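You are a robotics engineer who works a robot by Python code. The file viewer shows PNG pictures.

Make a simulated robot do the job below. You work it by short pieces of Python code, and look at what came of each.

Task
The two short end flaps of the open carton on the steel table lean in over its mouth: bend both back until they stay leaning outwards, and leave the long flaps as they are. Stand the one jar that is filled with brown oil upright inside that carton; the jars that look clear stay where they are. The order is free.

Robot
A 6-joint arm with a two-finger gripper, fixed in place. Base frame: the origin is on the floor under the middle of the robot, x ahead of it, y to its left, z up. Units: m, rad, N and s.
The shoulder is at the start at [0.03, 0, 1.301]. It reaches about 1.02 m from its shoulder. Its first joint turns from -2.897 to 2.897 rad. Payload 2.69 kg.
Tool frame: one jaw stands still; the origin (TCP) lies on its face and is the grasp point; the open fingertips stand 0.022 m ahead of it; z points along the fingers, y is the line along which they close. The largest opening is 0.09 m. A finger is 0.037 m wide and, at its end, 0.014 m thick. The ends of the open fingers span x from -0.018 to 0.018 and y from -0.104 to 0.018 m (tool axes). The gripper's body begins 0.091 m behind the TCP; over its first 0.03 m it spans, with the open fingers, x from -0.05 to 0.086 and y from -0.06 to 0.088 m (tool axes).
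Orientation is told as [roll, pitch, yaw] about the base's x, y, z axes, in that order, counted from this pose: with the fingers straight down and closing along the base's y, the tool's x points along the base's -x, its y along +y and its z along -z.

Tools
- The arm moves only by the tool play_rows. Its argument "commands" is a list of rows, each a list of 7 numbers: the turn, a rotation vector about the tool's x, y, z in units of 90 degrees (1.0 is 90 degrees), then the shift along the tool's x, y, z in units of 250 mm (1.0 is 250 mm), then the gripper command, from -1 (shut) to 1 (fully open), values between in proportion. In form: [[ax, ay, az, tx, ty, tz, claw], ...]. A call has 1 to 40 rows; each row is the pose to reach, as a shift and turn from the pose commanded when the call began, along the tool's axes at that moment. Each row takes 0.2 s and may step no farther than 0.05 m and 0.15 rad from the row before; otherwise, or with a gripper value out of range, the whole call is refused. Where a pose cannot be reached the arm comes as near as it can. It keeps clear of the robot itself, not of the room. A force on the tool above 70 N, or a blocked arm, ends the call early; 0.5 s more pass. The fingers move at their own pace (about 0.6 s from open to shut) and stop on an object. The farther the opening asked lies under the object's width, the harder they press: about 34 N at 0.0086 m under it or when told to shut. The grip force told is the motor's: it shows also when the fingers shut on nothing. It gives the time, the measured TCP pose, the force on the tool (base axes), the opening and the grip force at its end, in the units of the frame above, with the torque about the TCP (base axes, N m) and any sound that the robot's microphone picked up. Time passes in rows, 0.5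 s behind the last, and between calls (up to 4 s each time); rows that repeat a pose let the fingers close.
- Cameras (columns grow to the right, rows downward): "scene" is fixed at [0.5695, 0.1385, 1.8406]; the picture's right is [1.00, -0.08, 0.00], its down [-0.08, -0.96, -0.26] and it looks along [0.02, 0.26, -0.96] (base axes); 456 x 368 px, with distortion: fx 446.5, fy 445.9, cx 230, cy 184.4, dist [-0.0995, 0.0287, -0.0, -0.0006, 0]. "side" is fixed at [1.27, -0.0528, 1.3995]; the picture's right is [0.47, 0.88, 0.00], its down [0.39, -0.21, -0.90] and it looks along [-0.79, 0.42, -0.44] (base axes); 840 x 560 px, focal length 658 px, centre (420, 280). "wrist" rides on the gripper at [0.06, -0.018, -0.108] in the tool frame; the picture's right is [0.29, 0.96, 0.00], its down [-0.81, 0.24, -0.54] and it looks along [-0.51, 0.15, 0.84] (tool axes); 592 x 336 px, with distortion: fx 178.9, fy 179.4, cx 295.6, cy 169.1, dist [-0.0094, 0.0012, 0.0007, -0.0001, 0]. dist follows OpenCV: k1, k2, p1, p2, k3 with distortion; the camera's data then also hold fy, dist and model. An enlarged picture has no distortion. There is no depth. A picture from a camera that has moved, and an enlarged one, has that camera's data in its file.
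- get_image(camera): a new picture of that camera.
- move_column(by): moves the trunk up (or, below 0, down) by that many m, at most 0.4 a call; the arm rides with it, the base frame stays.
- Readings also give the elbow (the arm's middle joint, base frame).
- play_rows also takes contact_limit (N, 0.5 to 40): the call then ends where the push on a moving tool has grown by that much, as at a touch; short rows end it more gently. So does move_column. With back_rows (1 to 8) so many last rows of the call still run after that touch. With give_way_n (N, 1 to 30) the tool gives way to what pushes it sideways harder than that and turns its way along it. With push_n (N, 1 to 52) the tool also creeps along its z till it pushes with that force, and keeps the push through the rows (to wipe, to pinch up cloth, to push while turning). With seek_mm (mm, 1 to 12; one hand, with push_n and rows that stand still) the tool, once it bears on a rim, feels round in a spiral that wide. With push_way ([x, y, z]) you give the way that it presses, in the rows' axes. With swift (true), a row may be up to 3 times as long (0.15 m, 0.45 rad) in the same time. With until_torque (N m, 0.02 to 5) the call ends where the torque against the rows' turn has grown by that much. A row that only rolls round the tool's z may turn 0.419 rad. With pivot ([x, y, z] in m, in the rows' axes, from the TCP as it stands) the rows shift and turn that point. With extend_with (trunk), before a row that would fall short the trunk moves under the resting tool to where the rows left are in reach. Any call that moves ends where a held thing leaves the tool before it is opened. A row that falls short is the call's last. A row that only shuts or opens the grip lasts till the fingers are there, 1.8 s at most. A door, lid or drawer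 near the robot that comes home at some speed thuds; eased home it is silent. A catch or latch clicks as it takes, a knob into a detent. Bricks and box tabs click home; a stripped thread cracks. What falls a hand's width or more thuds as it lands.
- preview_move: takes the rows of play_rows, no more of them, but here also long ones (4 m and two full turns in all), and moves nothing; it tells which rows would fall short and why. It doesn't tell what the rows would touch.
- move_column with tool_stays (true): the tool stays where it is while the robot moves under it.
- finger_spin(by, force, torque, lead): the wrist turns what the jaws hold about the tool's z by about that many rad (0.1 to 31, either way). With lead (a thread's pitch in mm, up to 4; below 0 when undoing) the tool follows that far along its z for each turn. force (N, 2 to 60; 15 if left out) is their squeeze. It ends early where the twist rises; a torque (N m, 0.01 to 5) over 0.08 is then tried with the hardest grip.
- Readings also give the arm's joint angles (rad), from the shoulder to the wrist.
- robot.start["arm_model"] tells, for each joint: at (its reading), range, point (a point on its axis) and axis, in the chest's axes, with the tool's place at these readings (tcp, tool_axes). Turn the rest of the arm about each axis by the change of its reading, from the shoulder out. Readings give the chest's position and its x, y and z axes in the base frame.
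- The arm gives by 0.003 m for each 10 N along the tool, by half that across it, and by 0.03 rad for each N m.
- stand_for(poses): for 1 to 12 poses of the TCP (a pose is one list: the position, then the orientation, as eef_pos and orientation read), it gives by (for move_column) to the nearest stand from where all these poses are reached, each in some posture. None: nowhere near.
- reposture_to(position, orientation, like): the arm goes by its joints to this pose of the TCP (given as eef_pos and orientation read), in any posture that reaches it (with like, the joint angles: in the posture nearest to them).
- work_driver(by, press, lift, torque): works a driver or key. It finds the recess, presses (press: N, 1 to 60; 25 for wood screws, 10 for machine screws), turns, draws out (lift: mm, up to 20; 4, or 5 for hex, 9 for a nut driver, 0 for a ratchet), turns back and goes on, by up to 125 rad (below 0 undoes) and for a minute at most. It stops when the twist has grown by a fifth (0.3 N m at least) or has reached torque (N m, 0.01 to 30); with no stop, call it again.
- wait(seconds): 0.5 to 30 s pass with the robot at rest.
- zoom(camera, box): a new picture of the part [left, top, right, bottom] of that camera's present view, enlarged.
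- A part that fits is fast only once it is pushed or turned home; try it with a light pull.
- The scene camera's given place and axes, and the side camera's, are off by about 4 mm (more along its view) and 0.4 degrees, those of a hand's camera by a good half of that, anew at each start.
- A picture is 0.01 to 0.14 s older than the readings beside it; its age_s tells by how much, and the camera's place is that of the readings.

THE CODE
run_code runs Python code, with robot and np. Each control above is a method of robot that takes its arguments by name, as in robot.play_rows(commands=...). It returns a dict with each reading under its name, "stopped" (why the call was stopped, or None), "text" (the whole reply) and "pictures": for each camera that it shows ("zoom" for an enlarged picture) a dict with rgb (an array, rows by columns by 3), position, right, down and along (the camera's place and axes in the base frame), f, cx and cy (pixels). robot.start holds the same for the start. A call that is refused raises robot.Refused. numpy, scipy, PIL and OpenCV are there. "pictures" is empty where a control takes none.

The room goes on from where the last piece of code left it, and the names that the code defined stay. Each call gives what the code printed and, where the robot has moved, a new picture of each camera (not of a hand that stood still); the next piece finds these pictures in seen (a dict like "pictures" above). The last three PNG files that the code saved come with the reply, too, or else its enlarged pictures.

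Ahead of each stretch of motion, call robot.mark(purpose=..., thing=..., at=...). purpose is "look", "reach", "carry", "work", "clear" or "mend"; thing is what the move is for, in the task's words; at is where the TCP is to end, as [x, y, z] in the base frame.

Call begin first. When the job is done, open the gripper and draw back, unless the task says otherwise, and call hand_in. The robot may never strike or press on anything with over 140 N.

Request:
begin()

```text
The code runs in /workdir/runs/start0.
time: 0.0
eef_pos: [0.3792, 0.2942, 1.2121]
orientation: [0.001, -0.003, 0.0]
wrist_force: [0.2, 0.4, 0.5]
moment: [-0.03, 0.02, 0.0]
opening: 0.09
grip_force: 0.1
joint angles: [-0.703, 0.311, 0.0, 2.011, -0.002, 0.822, 0.703]
elbow: [0.1525, 0.104, 1.6761]
trunk travel left (down, up): [-0.369, 0.171]
chest position: [-0.0022, -0.0035, 1.302]
chest axes: [[1.0, 0.0004, 0.002], [-0.0004, 1.0, 0.0027], [-0.002, -0.0027, 1.0]]
at 0 s; pictures: scene, wrist, side
```

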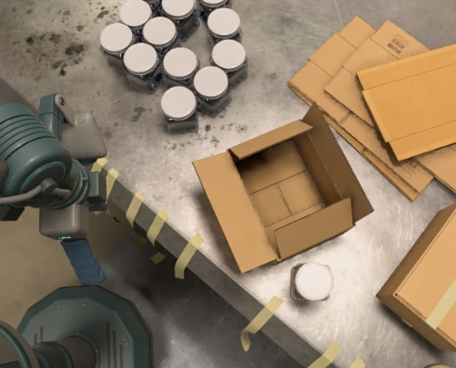

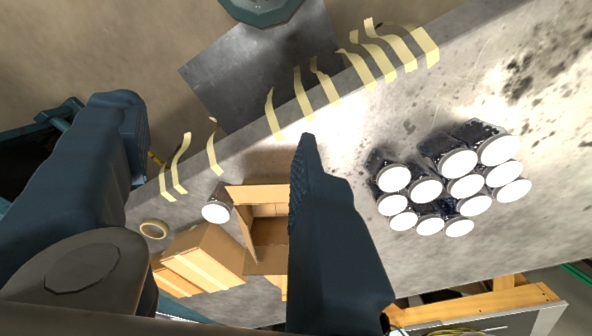

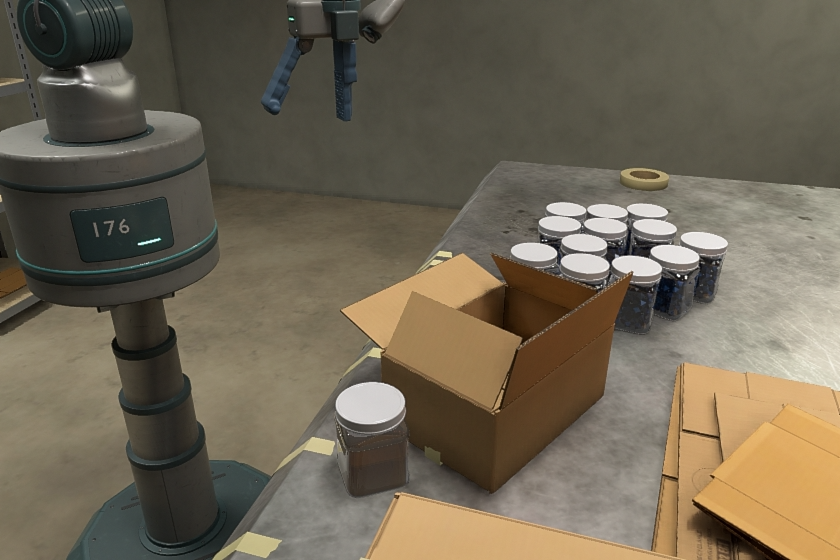

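```python
from PIL import Image
import cv2
print(robot.start.keys())
print(robot.start['arm_model'])
for k,p in robot.start['pictures'].items():
    print(k,{a:b for a,b in p.items() if a!='rgb'}, p['rgb'].shape)
z1=robot.zoom(camera='scene',box=[180,90,390,310])['pictures']['zoom']
z2=robot.zoom(camera='side',box=[320,230,650,510])['pictures']['zoom']
z3=robot.zoom(camera='wrist',box=[190,170,310,290])['pictures']['zoom']
for z in (z1,z2,z3): print({a:b for a,b in z.items() if a!='rgb'}, z['rgb'].shape)
```

```text
dict_keys(['stopped', 'text', 'time', 'eef_pos', 'orientation', 'wrist_force', 'moment', 'opening', 'grip_force', 'joint angles', 'elbow', 'trunk travel left (down, up)', 'chest position', 'chest axes', 'pictures', 'arm_model'])
{'at': [-0.70372, 0.30997, 0.0, 2.01149, -0.00087, 0.82222, 0.70389], 'range': [[-2.86234, 2.86234], [-1.46608, 2.05949], [0.0, 0.0], [0.03491, 2.56563], [-2.86234, 2.86234], [-2.00713, 2.00713], [-3.00197, 3.00197]], 'point': [[0.0322, 0.003, -0.1731], [0.0326, 0.0035, 0.0], [0.0611, 0.0278, 0.1158], [0.1563, 0.1088, 0.3737], [0.2436, 0.1829, 0.3205], [0.3852, 0.3029, 0.1463], [0.385, 0.3026, 0.0763]], 'axis': [[-0.002, -0.0027, -1.0], [-0.6471, 0.7624, -0.0007], [0.0, 0.0, 0.0], [-0.6471, 0.7624, -0.0007], [0.5562, 0.4714, -0.6844], [-0.6475, 0.762, -0.0014], [-0.003, -0.0044, -1.0]], 'slides': [False, False, False, False, False, False, False], 'tcp': [0.3845, 0.3018, -0.0917], 'tool_axes': [[-1.0, -0.0005, 0.003], [-0.0005, 1.0, -0.0044], [-0.003, -0.0044, -1.0]]}
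scene {'position': array([0.5695, 0.1385, 1.8406]), 'right': array([ 0.9968, -0.0794,  0.    ]), 'down': array([-0.0766, -0.9617, -0.2632]), 'along': array([ 0.0209,  0.2624, -0.9647]), 'f': 446.5, 'cx': 230.0, 'cy': 184.4, 'fy': 445.9, 'dist': array([-0.0995,  0.0287, -0.    , -0.0006,  0.    ]), 'model': 'radial', 'age_s': 0.071} (368, 456, 3)
wrist {'position': array([0.3197, 0.2779, 1.3205]), 'right': array([-2.893e-01,  9.573e-01, -1.000e-04]), 'down': array([0.8071, 0.244 , 0.5378]), 'along': array([ 0.5148,  0.1554, -0.8431]), 'f': 178.9, 'cx': 295.6, 'cy': 169.1, 'fy': 179.4, 'dist': array([-0.0094,  0.0012,  0.0007, -0.0001,  0.    ]), 'model': 'radial', 'age_s': 0.034} (336, 592, 3)
side {'position': array([ 1.27  , -0.0528,  1.3995]), 'right': array([0.471 , 0.8821, 0.    ]), 'down': array([ 0.3906, -0.2086, -0.8966]), 'along': array([-0.7909,  0.4223, -0.4428]), 'f': 658.4, 'cx': 420.0, 'cy': 280.0, 'age_s': 0.055} (560, 840, 3)
{'position': array([0.5695, 0.1385, 1.8406]), 'right': array([ 0.9968, -0.0794,  0.    ]), 'down': array([-0.0766, -0.9617, -0.2632]), 'along': array([ 0.0209,  0.2624, -0.9647]), 'f': 740.5, 'cx': 134.2, 'cy': 159.4, 'age_s': 0.071} (373, 456, 3)
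{'position': array([ 1.27  , -0.0528,  1.3995]), 'right': array([0.471 , 0.8821, 0.    ]), 'down': array([ 0.3906, -0.2086, -0.8966]), 'along': array([-0.7909,  0.4223, -0.4428]), 'f': 1316.9, 'cx': 290.0, 'cy': 100.0, 'age_s': 0.055} (560, 840, 3)
{'position': array([0.3197, 0.2779, 1.3205]), 'right': array([-2.893e-01,  9.573e-01, -1.000e-04]), 'down': array([0.8071, 0.244 , 0.5378]), 'along': array([ 0.5148,  0.1554, -0.8431]), 'f': 497.5, 'cx': 423.6, 'cy': -2.4, 'age_s': 0.034} (335, 592, 3)
at 0 s; pictures: 002_zoom.png, 003_zoom.png, 004_zoom.png
```

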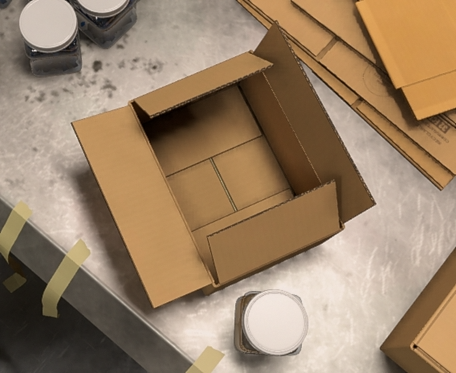

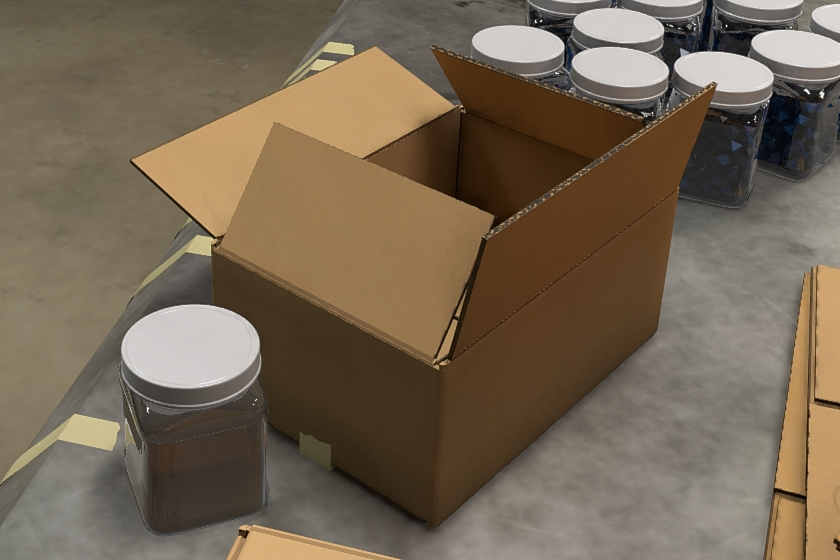

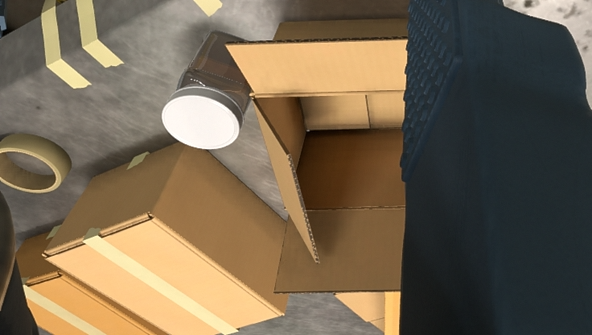

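```python
def ray(c,u,v):
    if 'dist' in c:
        K=np.array([[c['f'],0,c['cx']],[0,c['fy'],c['cy']],[0,0,1]])
        x,y=cv2.undistortPoints(np.array([[[u,v]]],float),K,np.array(c['dist']))[0,0]
    else:
        x=(u-c['cx'])/c['f'];y=(v-c['cy'])/c['f']
    d=c['along']+x*c['right']+y*c['down']
    return np.array(c['position']),d/np.linalg.norm(d)
def tri(*obs):
    A=np.zeros((3,3));b=np.zeros(3);R=[]
    for c,u,v in obs:
        o,d=ray(c,u,v);M=np.eye(3)-np.outer(d,d);A+=M;b+=M@o;R.append((o,M))
    p=np.linalg.solve(A,b)
    return p,[float(np.linalg.norm(M@(p-o))) for o,M in R]
def proj(c,P):
    P=np.atleast_2d(P)-c['position']
    x=P@c['right']/(P@c['along']);y=P@c['down']/(P@c['along'])
    if 'dist' in c:
        k1,k2,p1,p2,k3=c['dist'];r2=x*x+y*y;s=1+k1*r2+k2*r2*r2
        x,y=x*s+2*p1*x*y+p2*(r2+2*x*x),y*s+p1*(r2+2*y*y)+2*p2*x*y
    return np.c_[c['cx']+c['f']*x,c['cy']+c.get('fy',c['f'])*y]
def onz(c,u,v,z):
    o,d=ray(c,u,v);return o+d*(z-o[2])/d[2]
def save(c,name,s=2,grid=True):
    im=cv2.resize(np.ascontiguousarray(c['rgb']),None,fx=s,fy=s,interpolation=cv2.INTER_CUBIC)
    Image.fromarray(im).save(name)
np.set_printoptions(precision=4,suppress=True)
za=robot.zoom(camera='scene',box=[185,95,385,285])['pictures']['zoom']
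save(za,'a.png',3)
zb=robot.zoom(camera='scene',box=[270,245,350,315])['pictures']['zoom']
save(zb,'b.png',2)
zc=robot.zoom(camera='side',box=[290,370,470,505])['pictures']['zoom']
save(zc,'c.png',1)
```

```text
at 0 s; pictures: a.png, b.png, c.png
```

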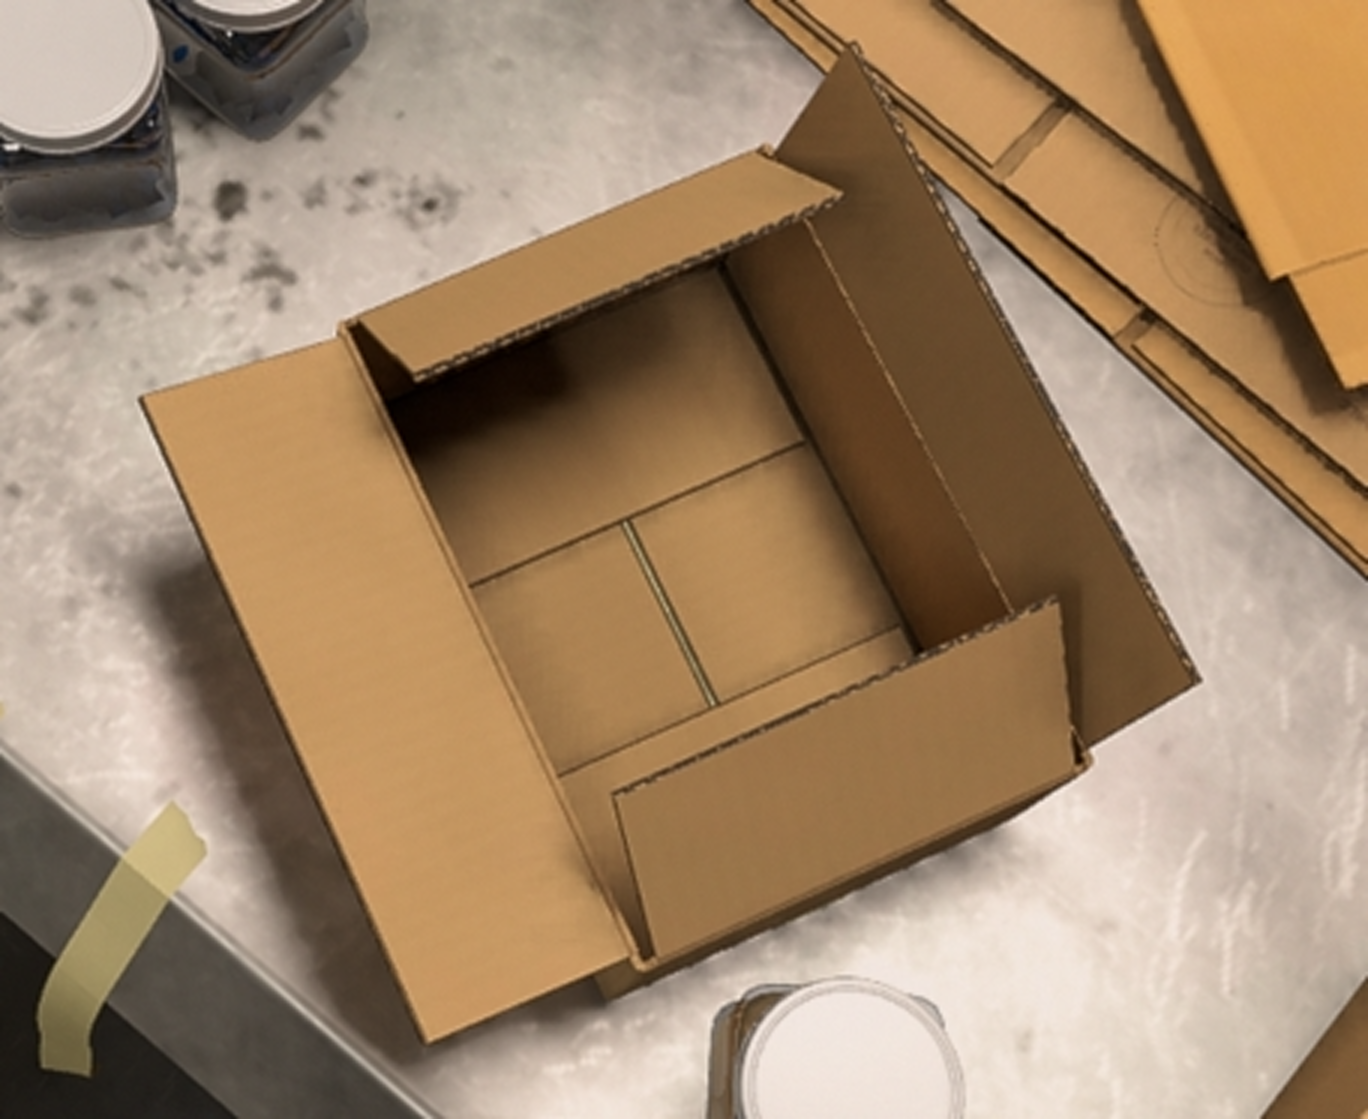

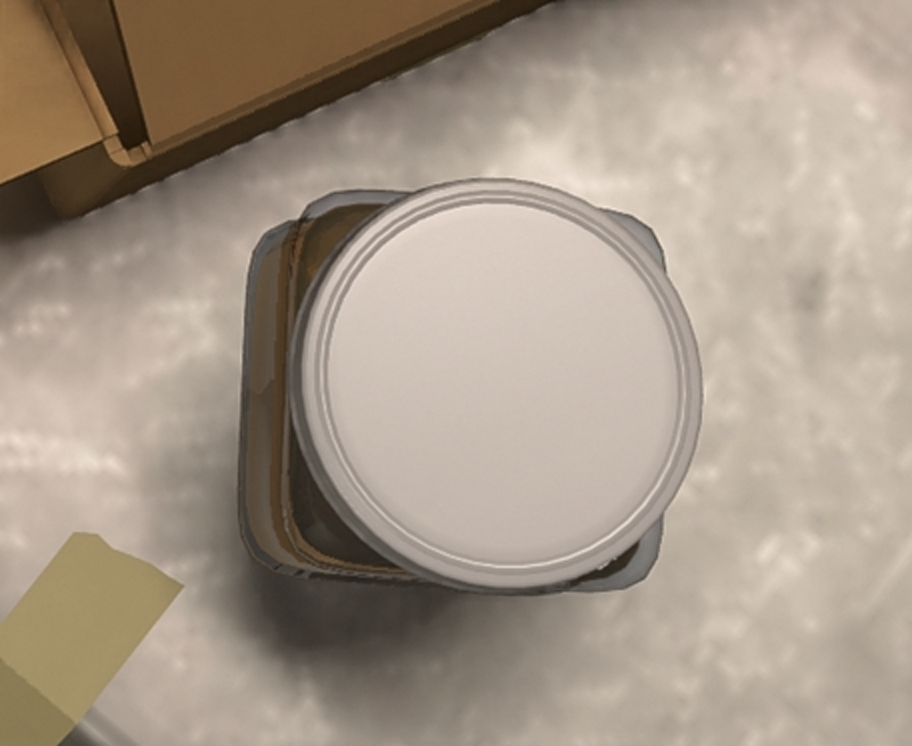

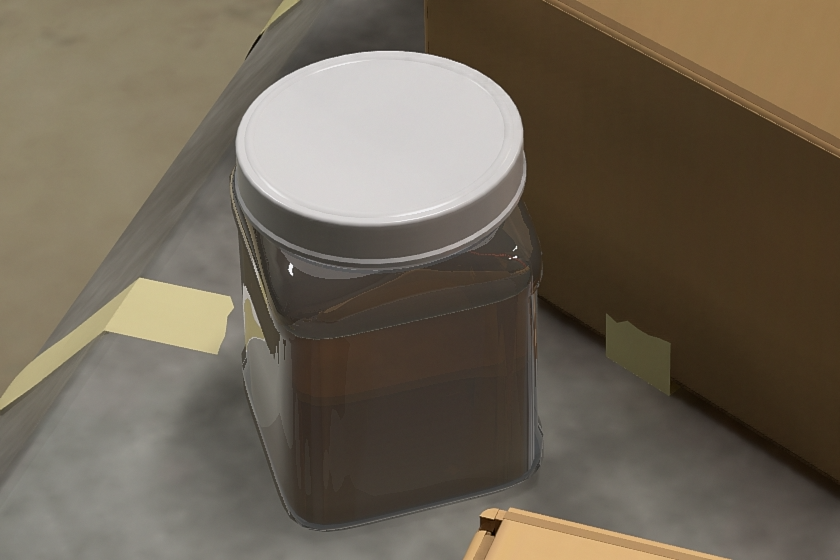

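```python
A=lambda u,v:(za,(u+.5)/3-.5,(v+.5)/3-.5)
B=lambda u,v:(zb,(u+.5)/2-.5,(v+.5)/2-.5)
pts={
'nearflap_tipL':[A(614,795),(z2,275,123),(z3,290,158)],
'nearflap_tipR':[A(1057,598),(z2,494,216),(z3,318,262)],
'farflap_tipL':[A(416,378),(z2,432,47)],
'farflap_tipR':[A(842,196),(z2,645,119)],
'rim_nearL':[A(640,966),(z2,214,245),(z3,252,96)],
'rim_nearR':[A(1090,762),(z2,443,366)],
'rim_farL':[A(342,324),(z2,461,108)],
'rim_farR':[A(769,148),(z2,680,188)],
'longL_near':[A(427,1042),(z2,132,161),(z3,226,43)],
'longL_far':[A(141,398),(z2,377,46)],
'longR_near':[A(1198,682),(z2,485,236),(z3,275,291)],
'longR_far':[A(853,43),(z2,715,84)],
'lid':[B(503,384),(zc,380,137),(z3,201,121)],
}
P={}
for k,o in pts.items():
    P[k],e=tri(*o[:2]);print(k,P[k],np.round(e,4), tri(*o) if len(o)>2 else '')
zd=robot.zoom(camera='side',box=[490,180,750,345])['pictures']['zoom']
save(zd,'a.png',1)
ze=robot.zoom(camera='scene',box=[90,0,270,145])['pictures']['zoom']
save(ze,'b.png',2)
zf=robot.zoom(camera='wrist',box=[355,110,545,245])['pictures']['zoom']
save(zf,'c.png',2)
```

```text
nearflap_tipL [0.6588 0.2629 1.0446] [0.0006 0.0006] (array([0.6608, 0.2643, 1.048 ]), [0.0035420516765289913, 0.0028831492206258173, 0.005630638734009826])
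nearflap_tipR [0.8056 0.3141 1.045 ] [0.0003 0.0003] (array([0.8063, 0.3149, 1.0476]), [0.0022298974830904966, 0.002178330608858028, 0.003891180616185069])
farflap_tipL [0.6095 0.405  1.044 ] [0.0015 0.0015] 
farflap_tipR [0.7563 0.4576 1.0437] [0.0019 0.0019] 
rim_nearL [0.6689 0.2162 0.9796] [0.0012 0.0012] (array([0.6709, 0.2171, 0.9825]), [0.0035377439675692178, 0.001574244929995075, 0.00413700626106602])
rim_nearR [0.8276 0.2714 0.9796] [0.0006 0.0006] 
rim_farL [0.5881 0.4482 0.9792] [0.001 0.001] 
rim_farR [0.7476 0.504  0.9794] [0.0021 0.0021] 
longL_near [0.5957 0.1954 1.0058] [0.0012 0.0012] (array([0.5965, 0.1962, 1.0065]), [0.002242254556881041, 0.00035990197519440313, 0.0020559561080117704])
longL_far [0.5178 0.4188 1.0057] [0.0023 0.0023] 
longR_near [0.8403 0.2813 1.0616] [0.0011 0.0011] (array([0.8409, 0.2821, 1.0636]), [0.0026126771204524083, 0.0013068187914929484, 0.0031963961658444317])
longR_far [0.763  0.5046 1.0591] [0.0012 0.0012] 
lid [0.7365 0.1704 0.9675] [0.001 0.001] (array([0.7371, 0.1711, 0.9684]), [0.002026592151380511, 0.00040526495347788184, 0.0018970650629263983])
at 0 s; pictures: a.png, b.png, c.png
```

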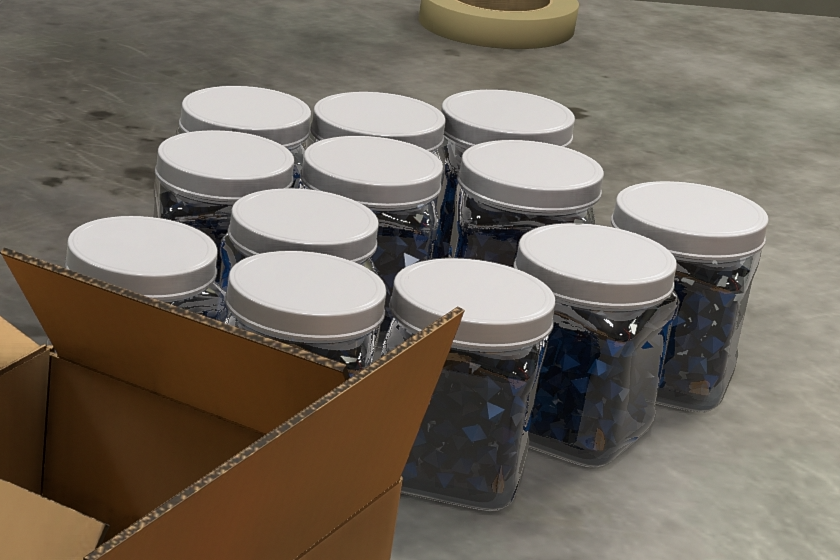

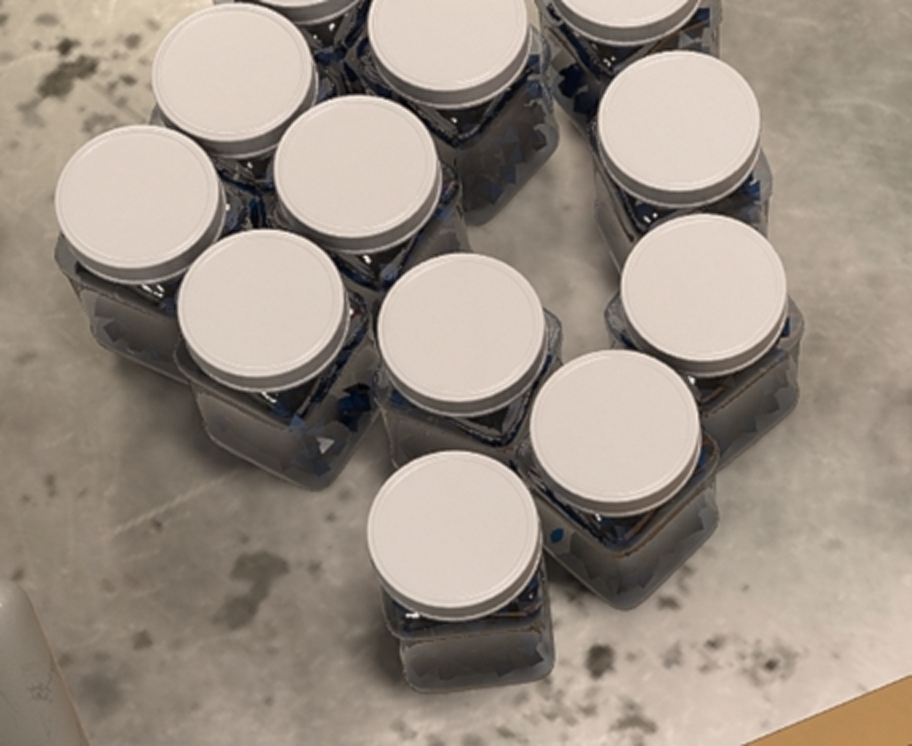

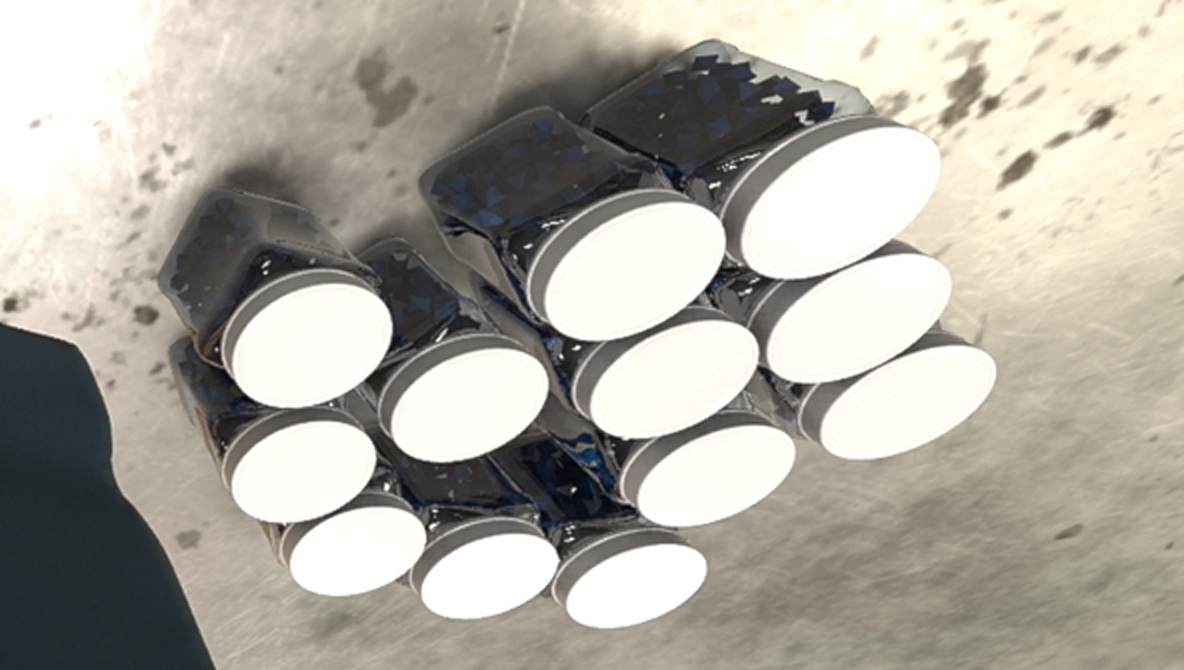

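```python
print('box bottom nearL', tri(A(607,1001),(z3,283,22)))
for z in (0.85,0.855,0.86,0.865,0.87):
    print(z,'nearR bottom',onz(z2,435,527,z),'farR bottom',onz(z2,657,333,z),'nearL', onz(*A(607,1001),z))
print('tape',tri(B(184,585),(zc,219,354)),tri(B(76,533),(zc,230,297)))
zl=0.9675
for u,v in [(303,380),(703,390),(495,179),(505,588)]: print(onz(*B(u,v),zl-0.003))
print(onz(zc,236,150,zl-.003),onz(zc,524,140,zl-.003))
for u,v in [(300,530),(540,475),(243,375)]: print('jar bottom',onz(zc,u,v,0.86))
for u,v in [(305,205),(655,222),(652,582),(295,560)]: print('jar shoulder',onz(*B(u,v),0.935))
for u,v in [(245,260),(238,520)]: print('jar bottom left edge',onz(*B(u,v),0.865))
zg=robot.zoom(camera='side',box=[230,0,430,135])['pictures']['zoom']
save(zg,'a.png',1)
zh=robot.zoom(camera='scene',box=[0,80,160,300])['pictures']['zoom']
save(zh,'b.png',2)
save(robot.start['pictures']['wrist'],'c.png',2)
```

```text
box bottom nearL (array([0.6687, 0.217 , 0.8705]), [0.004263178269885716, 0.0042631782698855725])
0.85 nearR bottom [0.8112 0.2856 0.85  ] farR bottom [0.7305 0.5239 0.85  ] nearL [0.6695 0.2145 0.85  ]
0.855 nearR bottom [0.8154 0.2826 0.855 ] farR bottom [0.7354 0.5187 0.855 ] nearL [0.669  0.2141 0.855 ]
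0.86 nearR bottom [0.8196 0.2795 0.86  ] farR bottom [0.7403 0.5134 0.86  ] nearL [0.6685 0.2138 0.86  ]
0.865 nearR bottom [0.8238 0.2764 0.865 ] farR bottom [0.7452 0.5082 0.865 ] nearL [0.668  0.2134 0.865 ]
0.87 nearR bottom [0.8279 0.2733 0.87  ] farR bottom [0.7501 0.5029 0.87  ] nearL [0.6675 0.213  0.87  ]
tape (array([0.6854, 0.1395, 0.8686]), [0.0011195956619115682, 0.0011195956619115255]) (array([0.6645, 0.1513, 0.8691]), [0.0009425136692139963, 0.0009425136692140607])
[0.6998 0.1732 0.9645]
[0.7735 0.1656 0.9645]
[0.7401 0.207  0.9645]
[0.7323 0.1332 0.9645]
[0.7205 0.1378 0.9645] [0.7518 0.2056 0.9645]
jar bottom [0.7512 0.1376 0.86  ]
jar bottom [0.7632 0.2035 0.86  ]
jar bottom [0.6877 0.1466 0.86  ]
jar shoulder [0.7085 0.2073 0.935 ]
jar shoulder [0.7756 0.1987 0.935 ]
jar shoulder [0.7657 0.1319 0.935 ]
jar shoulder [0.6987 0.1413 0.935 ]
jar bottom left edge [0.7055 0.2024 0.865 ]
jar bottom left edge [0.698  0.1503 0.865 ]
at 0 s; pictures: a.png, b.png, c.png
```

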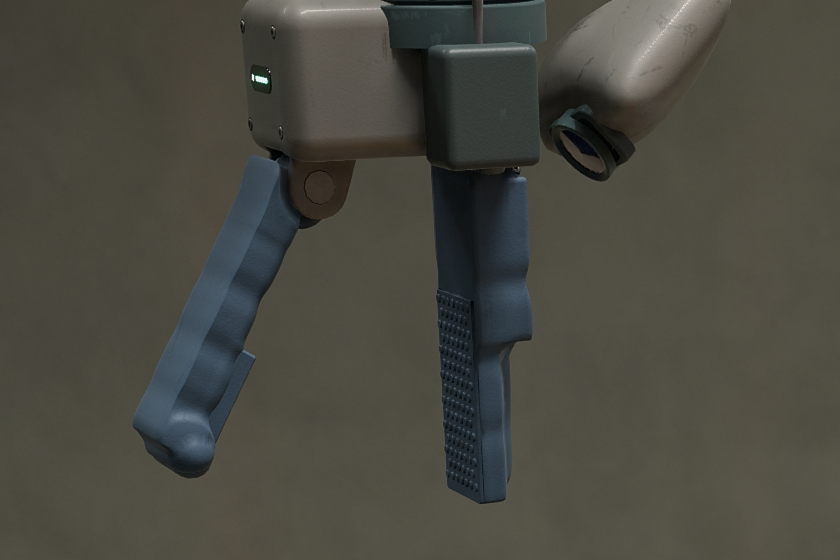

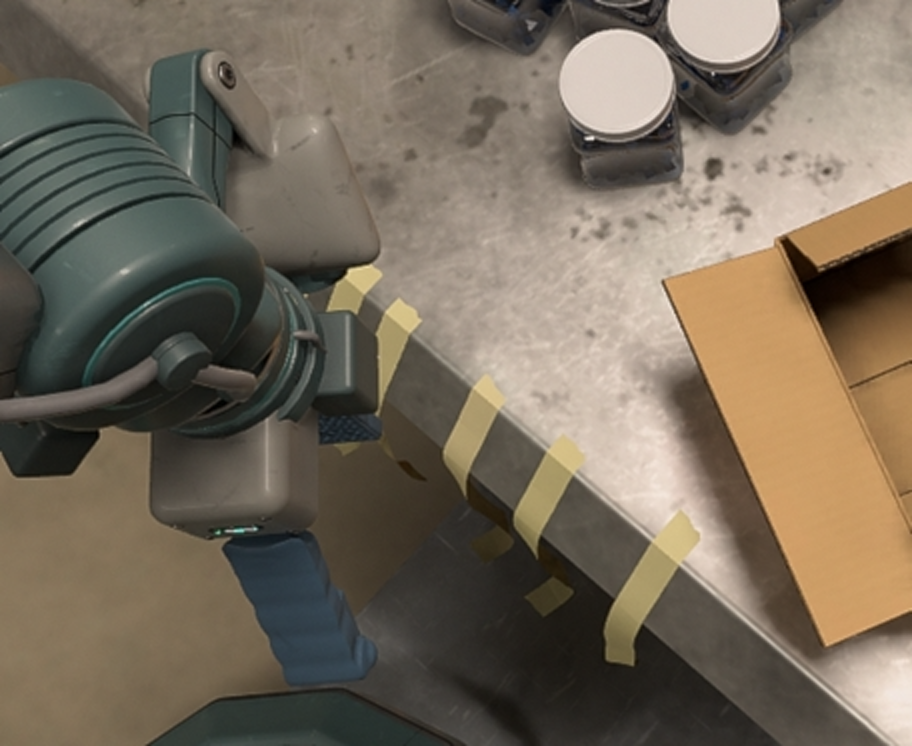

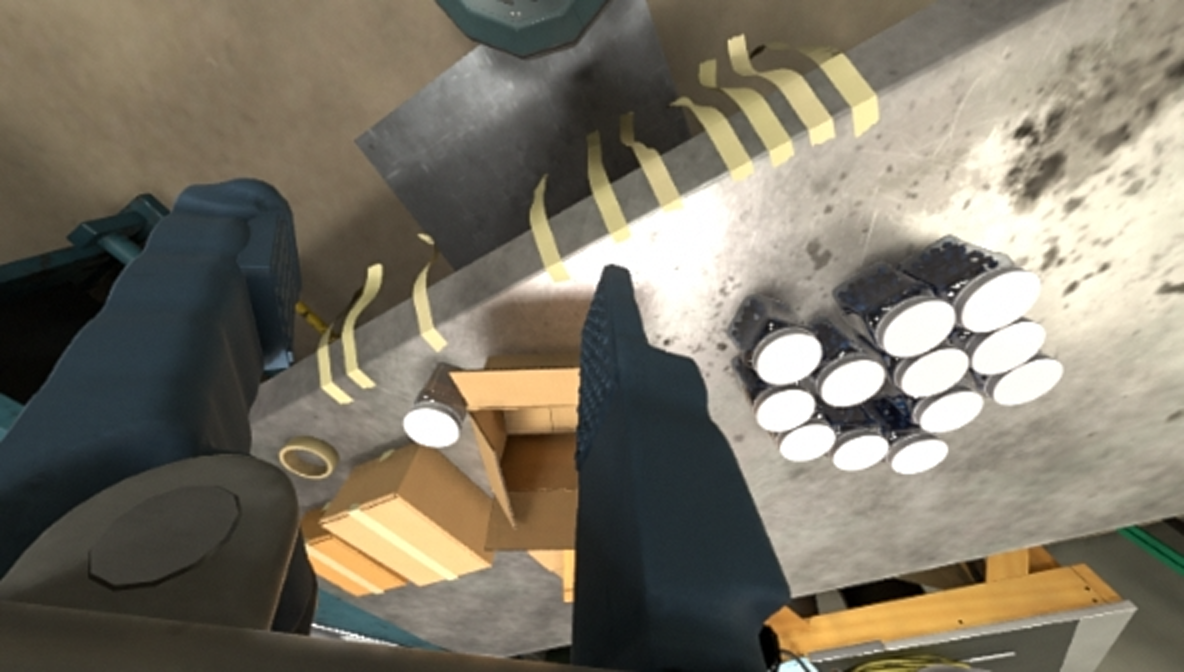

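```python
from scipy.spatial.transform import Rotation as Rot, Slerp
R0=np.diag([-1.,1,-1])
def Rof(o): return Rot.from_euler('xyz',o).as_matrix()@R0
def ori(R): return Rot.from_matrix(R@R0.T).as_euler('xyz')
p0=np.array(robot.start['eef_pos']);Rs=Rof(robot.start['orientation'])
def ontoolx(c,u,v,x,p=p0,R=Rs):
    o,d=ray(c,u,v);o=R.T@(o-p);d=R.T@d
    return o+d*(x-o[0])/d[0]
for n,u,v,x in [('fix tip near inner',481,503,-.018),('fix tip near outer',506,501,-.018),('fix tip far inner',447,488,.018),('pad top near',472,301,-.018),('pad top far',437,290,.018),('step',531,338,-.018),('root',527,180,-.018),('pivot',320,187,-.022),('mov pad top',255,356,-.015),('mov pad bottom',215,445,-.015),('mov tip',195,478,-.018),('mov tip outer near',165,440,-.018),('mov tip outer far',134,425,.018),('mov root outer',252,157,.018),('cam',583,145,.03)]:
    print(n,ontoolx(zg,u,v,x))
W=lambda u,v:(robot.start['pictures']['wrist'],(u+.5)/2-.5,(v+.5)/2-.5)
for n,u,v,x in [('fix tip in',606,266,.018),('fix tip out',628,268,.018),('mov tip out',185,187,.018),('mov tip in',275,190,.018),('pad top',268,368,.015),('pad top2',292,365,-.015)]:
    print(n,ontoolx(*W(u,v),x))
zi=robot.zoom(camera='side',box=[250,60,340,125])['pictures']['zoom']
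save(zi,'a.png',1)
zj=robot.zoom(camera='wrist',box=[40,80,200,200])['pictures']['zoom']
im=np.clip((zj['rgb']/255.)**0.6*255,0,255).astype(np.uint8)
save({'rgb':im},'b.png',2)
```

```text
fix tip near inner [-0.018  -0.0015  0.0233]
fix tip near outer [-0.018   0.0077  0.0236]
fix tip far inner [0.018  0.0003 0.0253]
pad top near [-0.018  -0.0009 -0.043 ]
pad top far [ 0.018   0.0008 -0.0417]
step [-0.018   0.0195 -0.0295]
root [-0.018   0.0205 -0.0796]
pivot [-0.022  -0.0516 -0.0818]
mov pad top [-0.015  -0.0752 -0.031 ]
mov pad bottom [-0.015  -0.091  -0.0044]
mov tip [-0.018  -0.0995  0.0048]
mov tip outer near [-0.018  -0.108  -0.0081]
mov tip outer far [ 0.018  -0.108  -0.0067]
mov root outer [ 0.018  -0.0602 -0.0875]
cam [ 0.03    0.0622 -0.0841]
fix tip in [0.018  0.0013 0.008 ]
fix tip out [0.018  0.0097 0.0124]
mov tip out [ 0.018  -0.1031 -0.0198]
mov tip in [ 0.018  -0.0927 -0.0067]
pad top [ 0.015  -0.0528 -0.0666]
pad top2 [-0.015  -0.0739 -0.0353]
at 0 s; pictures: a.png, b.png
```

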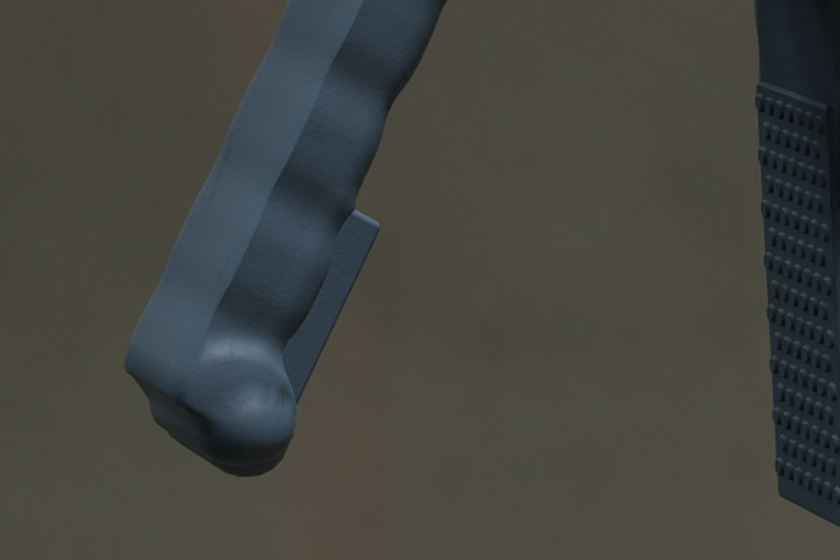

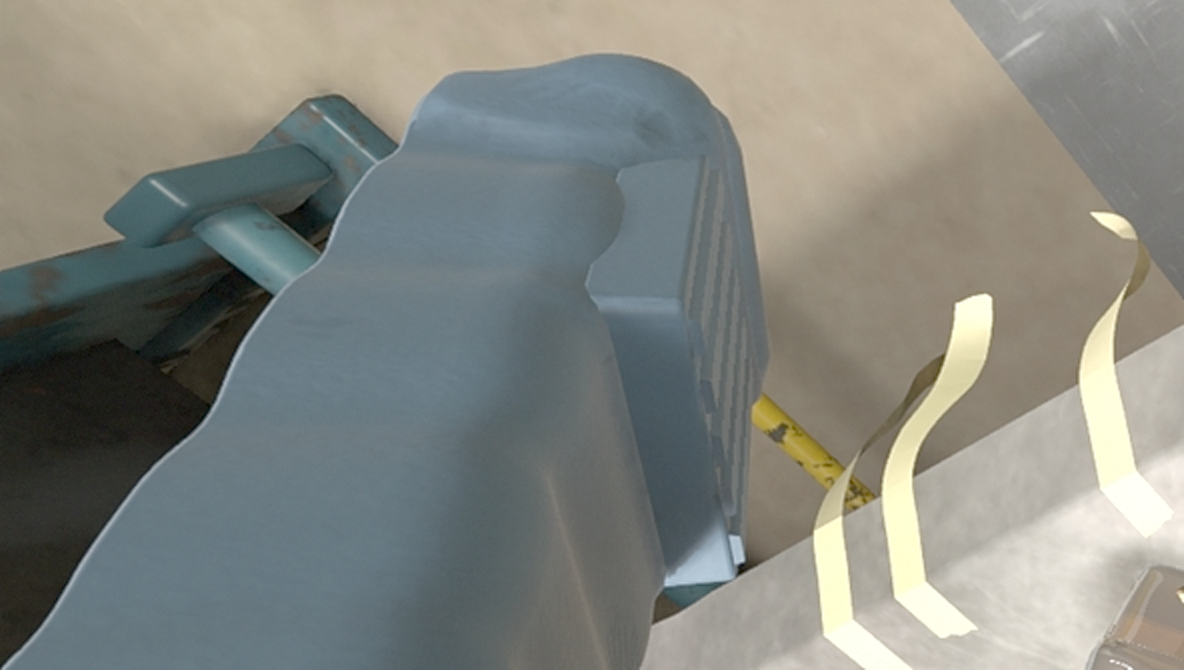

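```python
rim=np.array([P[k] for k in('rim_nearL','rim_nearR','rim_farL','rim_farR')])
C=rim.mean(0);U=(rim[2]+rim[3]-rim[0]-rim[1])/2;U[2]=0;Lc=np.linalg.norm(U);U/=Lc
V=np.array([U[1],-U[0],0]);Z=np.array([0,0,1.]);C0=np.array([C[0],C[1],0])
def toC(p): p=np.array(p)-C0;return np.array([p@U,p@V,p[2]])
def frC(u,v,z): return C0+u*U+v*V+z*Z
yawC=np.arctan2(V[1],V[0]);print(C,Lc,np.degrees(yawC))
for k in P: print(k,toC(P[k]))
for u,v in [(470,586),(805,441),(560,776),(900,627),(626,522),(715,705)]: print('floor',toC(onz(*A(u,v),0.876)))
E=lambda u,v:(ze,(u+.5)/2-.5,(v+.5)/2-.5)
for u,v in [(453,529),(615,426),(704,287)]: print('jars',toC(onz(*E(u,v),0.9675)))
def Ryaw(y): return Rof([0,0,y])
cmd={'p':p0.copy(),'R':Rs.copy(),'g':1.0}
def rows_of(poses):
    return [list(Rot.from_matrix(cmd['R'].T@R).as_rotvec()/(np.pi/2))+list(cmd['R'].T@(p-cmd['p'])/0.25)+[float(g)] for p,R,g in poses]
def steps(poses):
    pp=[(cmd['p'],cmd['R'],0)]+list(poses)
    return np.array([[np.linalg.norm(b[0]-a[0]),Rot.from_matrix(a[1].T@b[1]).magnitude()] for a,b in zip(pp,pp[1:])])
def play(poses,**kw):
    r=robot.play_rows(commands=[[float(x) for x in q] for q in rows_of(poses)],**kw)
    if r['stopped']: cmd['p']=np.array(r['eef_pos']);cmd['R']=Rof(r['orientation'])
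    else: cmd['p'],cmd['R']=poses[-1][0].copy(),poses[-1][1].copy()
    cmd['g']=poses[-1][2]
    print(r['text']);return r
def bez(ctrl,n,ease=True):
    from math import comb
    ctrl=np.array(ctrl,float);m=len(ctrl)-1;t=np.linspace(0,1,400)
    c=sum(comb(m,i)*((1-t)**(m-i)*t**i)[:,None]*ctrl[i] for i in range(m+1))
    s=np.r_[0,np.cumsum(np.linalg.norm(np.diff(c,axis=0),axis=1))]
    q=np.arange(1,n+1)/n
    if ease:q=q*q*(3-2*q)
    return np.array([np.interp(q*s[-1],s,c[:,k]) for k in range(3)]).T,q
def slerp(Ra,Rb,t): return Ra@Rot.from_rotvec(Rot.from_matrix(Ra.T@Rb).as_rotvec()*t).as_matrix()
ss=lambda t:(lambda x:x*x*(3-2*x))(np.clip(t,0,1))
J=np.array([0.7367,0.1703,0.968]);Rg=Ryaw(np.radians(82))
pre=J+Rg[:,1]*0.044;pre[2]=1.02
pts_,q=bez([p0,[0.58,0.20,1.21],pre+[0,0,0.16],pre],17)
appr=[(p,slerp(Rs,Rg,ss((i+1)/16)),1.0) for i,p in enumerate(pts_)]
print(pre,steps(appr).max(0))
print(robot.preview_move(commands=rows_of(appr))['text'])
Rp=Ryaw(yawC+np.pi/2)
Rt=Rot.from_rotvec(-U*np.radians(18)).as_matrix()@Rp;print('tilted z',Rt[:,2]@V)
print(robot.stand_for(poses=[list(map(float,list(p)+list(ori(R)))) for p,R in [(frC(0,-.037,.965),Rp),(frC(0,-.037,1.17),Rp),(frC(.185,0,1.0),Rt),(frC(-.185,0,1.0),Rt),(frC(0,0,1.07),Rt)]])['text'])
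```

```text
[0.708  0.3599 0.9795] 0.24581687698814128 19.090726889481413
nearflap_tipL [-0.0756 -0.0782  1.0446]
nearflap_tipR [-0.0752  0.0772  1.045 ]
farflap_tipL [ 0.0748 -0.0784  1.044 ]
farflap_tipR [0.0765 0.0776 1.0437]
rim_nearL [-0.123  -0.084   0.9796]
rim_nearR [-0.1228  0.084   0.9796]
rim_farL [ 0.1226 -0.0845  0.9792]
rim_farR [0.1232 0.0845 0.9794]
longL_near [-0.1187 -0.16    1.0058]
longL_far [ 0.1179 -0.1605  1.0057]
longR_near [-0.1176  0.0993  1.0616]
longR_far [0.1187 0.0993 1.0591]
lid [-0.1884 -0.0351  0.9675]
floor [ 0.0383 -0.0685  0.876 ]
floor [0.039  0.0756 0.876 ]
floor [-0.0427 -0.0678  0.876 ]
floor [-0.0426  0.0759  0.876 ]
floor [ 0.0374 -0.0026  0.876 ]
floor [-0.0416 -0.0023  0.876 ]
jars [ 0.2671 -0.136   0.9675]
jars [ 0.2843 -0.0528  0.9675]
jars [0.3315 0.0103 0.9675]
[0.6931 0.1764 1.02  ] [0.0391 0.1335]
every row is in reach
tilted z 0.3090169943749473
by: None
at 0 s; pictures: scene, wrist, side
```

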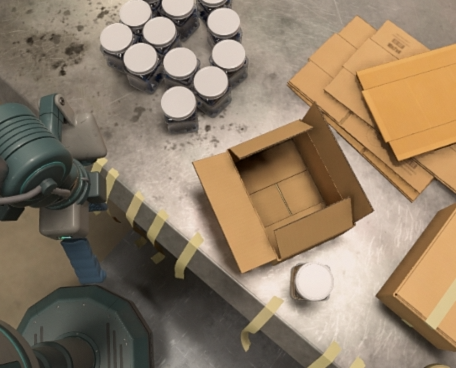

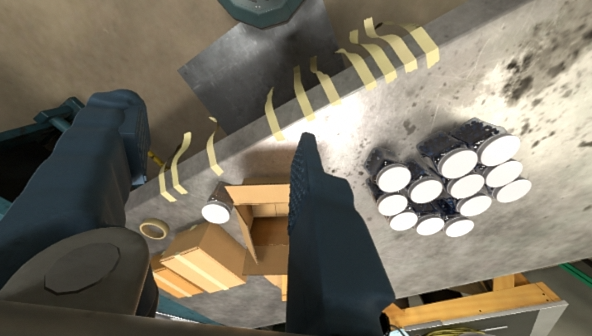

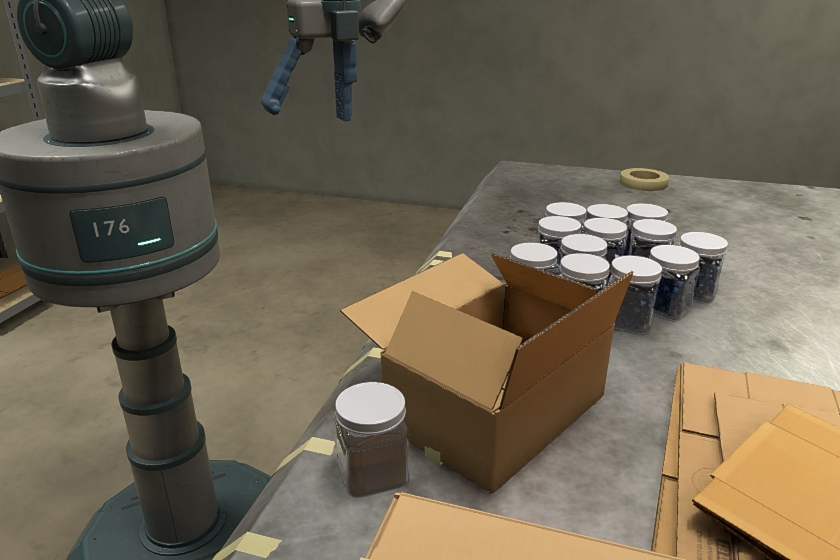

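```python
def tilt(a,b=0): # a: fingers toward +V ; b: fingers toward +U
    return Rot.from_rotvec(V*np.radians(b)).as_matrix()@Rot.from_rotvec(-U*np.radians(a)).as_matrix()@Rp
print(tilt(0,10)[:,2]@U)
sh=np.array([0.03,0,1.301])
def wd(p,R): return np.linalg.norm(p-R[:,2]*0.238-sh)
for n,p,R in [('place',frC(0,-.037,.965),Rp),('above',frC(0,-.037,1.17),Rp),('abovejar',pre+[0,0,.15],Rg),('far',frC(.185,0,1.0),tilt(18)),('far hi',frC(.12,0,1.07),tilt(18)),('far up',frC(.17,0,1.12),tilt(18)),('near',frC(-.185,0,1.0),tilt(18)),('mid',frC(0,0,1.07),tilt(18))]:
    print(n,round(wd(p,R),3),robot.stand_for(poses=[list(map(float,list(p)+list(ori(R))))])['text'],'|',robot.preview_move(commands=rows_of([(p,R,1)]))['text'])
```

```text
0.17364817766693028
place 0.738 by: 0.0 | every row is in reach
above 0.739 by: 0.1 | every row is in reach
abovejar 0.694 by: 0.1 | every row is in reach
far 0.753 by: None | every row is in reach
far hi 0.725 by: 0.0 | every row is in reach
far up 0.745 by: 0.0 | every row is in reach
near 0.692 by: 0.0 | every row is in reach
mid 0.695 by: 0.0 | every row is in reach
at 0 s; pictures: scene, wrist, side
```

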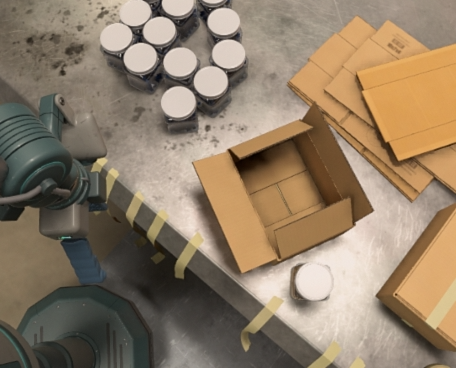

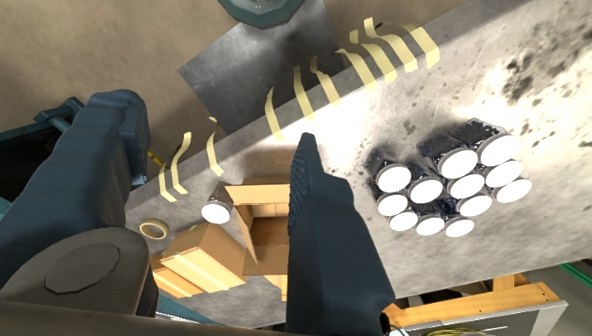

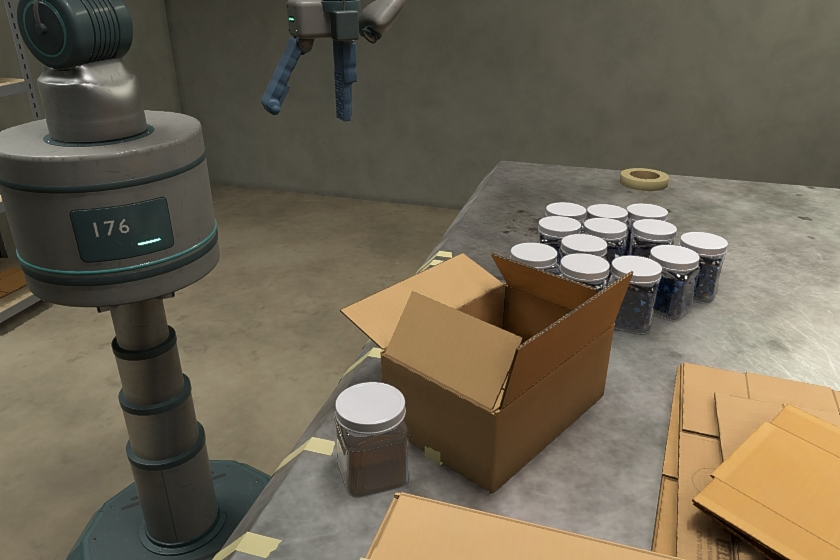

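```python
robot.mark(purpose='reach',thing='jar filled with brown oil',at=[float(x) for x in pre])
r=play(appr)
w=robot.get_image(camera='wrist')['pictures']['wrist'];save(w,'a.png',2)
s1=robot.zoom(camera='side',box=[260,290,500,450])['pictures']['zoom'];save(s1,'b.png',1)
```

```text
time: 4.0
eef_pos: [0.6925, 0.1779, 1.0195]
orientation: [0.001, 0.0, 1.434]
wrist_force: [-0.8, 0.2, 0.2]
moment: [0.0, -0.04, 0.0]
opening: 0.09
grip_force: 0.1
joint angles: [-0.267, 1.063, 0.0, 1.196, -0.002, 0.887, -1.166]
elbow: [0.3898, 0.0972, 1.4639]
joints allow a turn about the tool's z of: [4.189, -1.745]
trunk travel left (down, up): [-0.369, 0.171]
chest position: [0.0001, -0.0041, 1.3012]
chest axes: [[1.0, 0.0, 0.0004], [0.0, 1.0, 0.0032], [-0.0004, -0.0032, 1.0]]
at 4 s; pictures: scene, wrist, side, a.png, b.png
```

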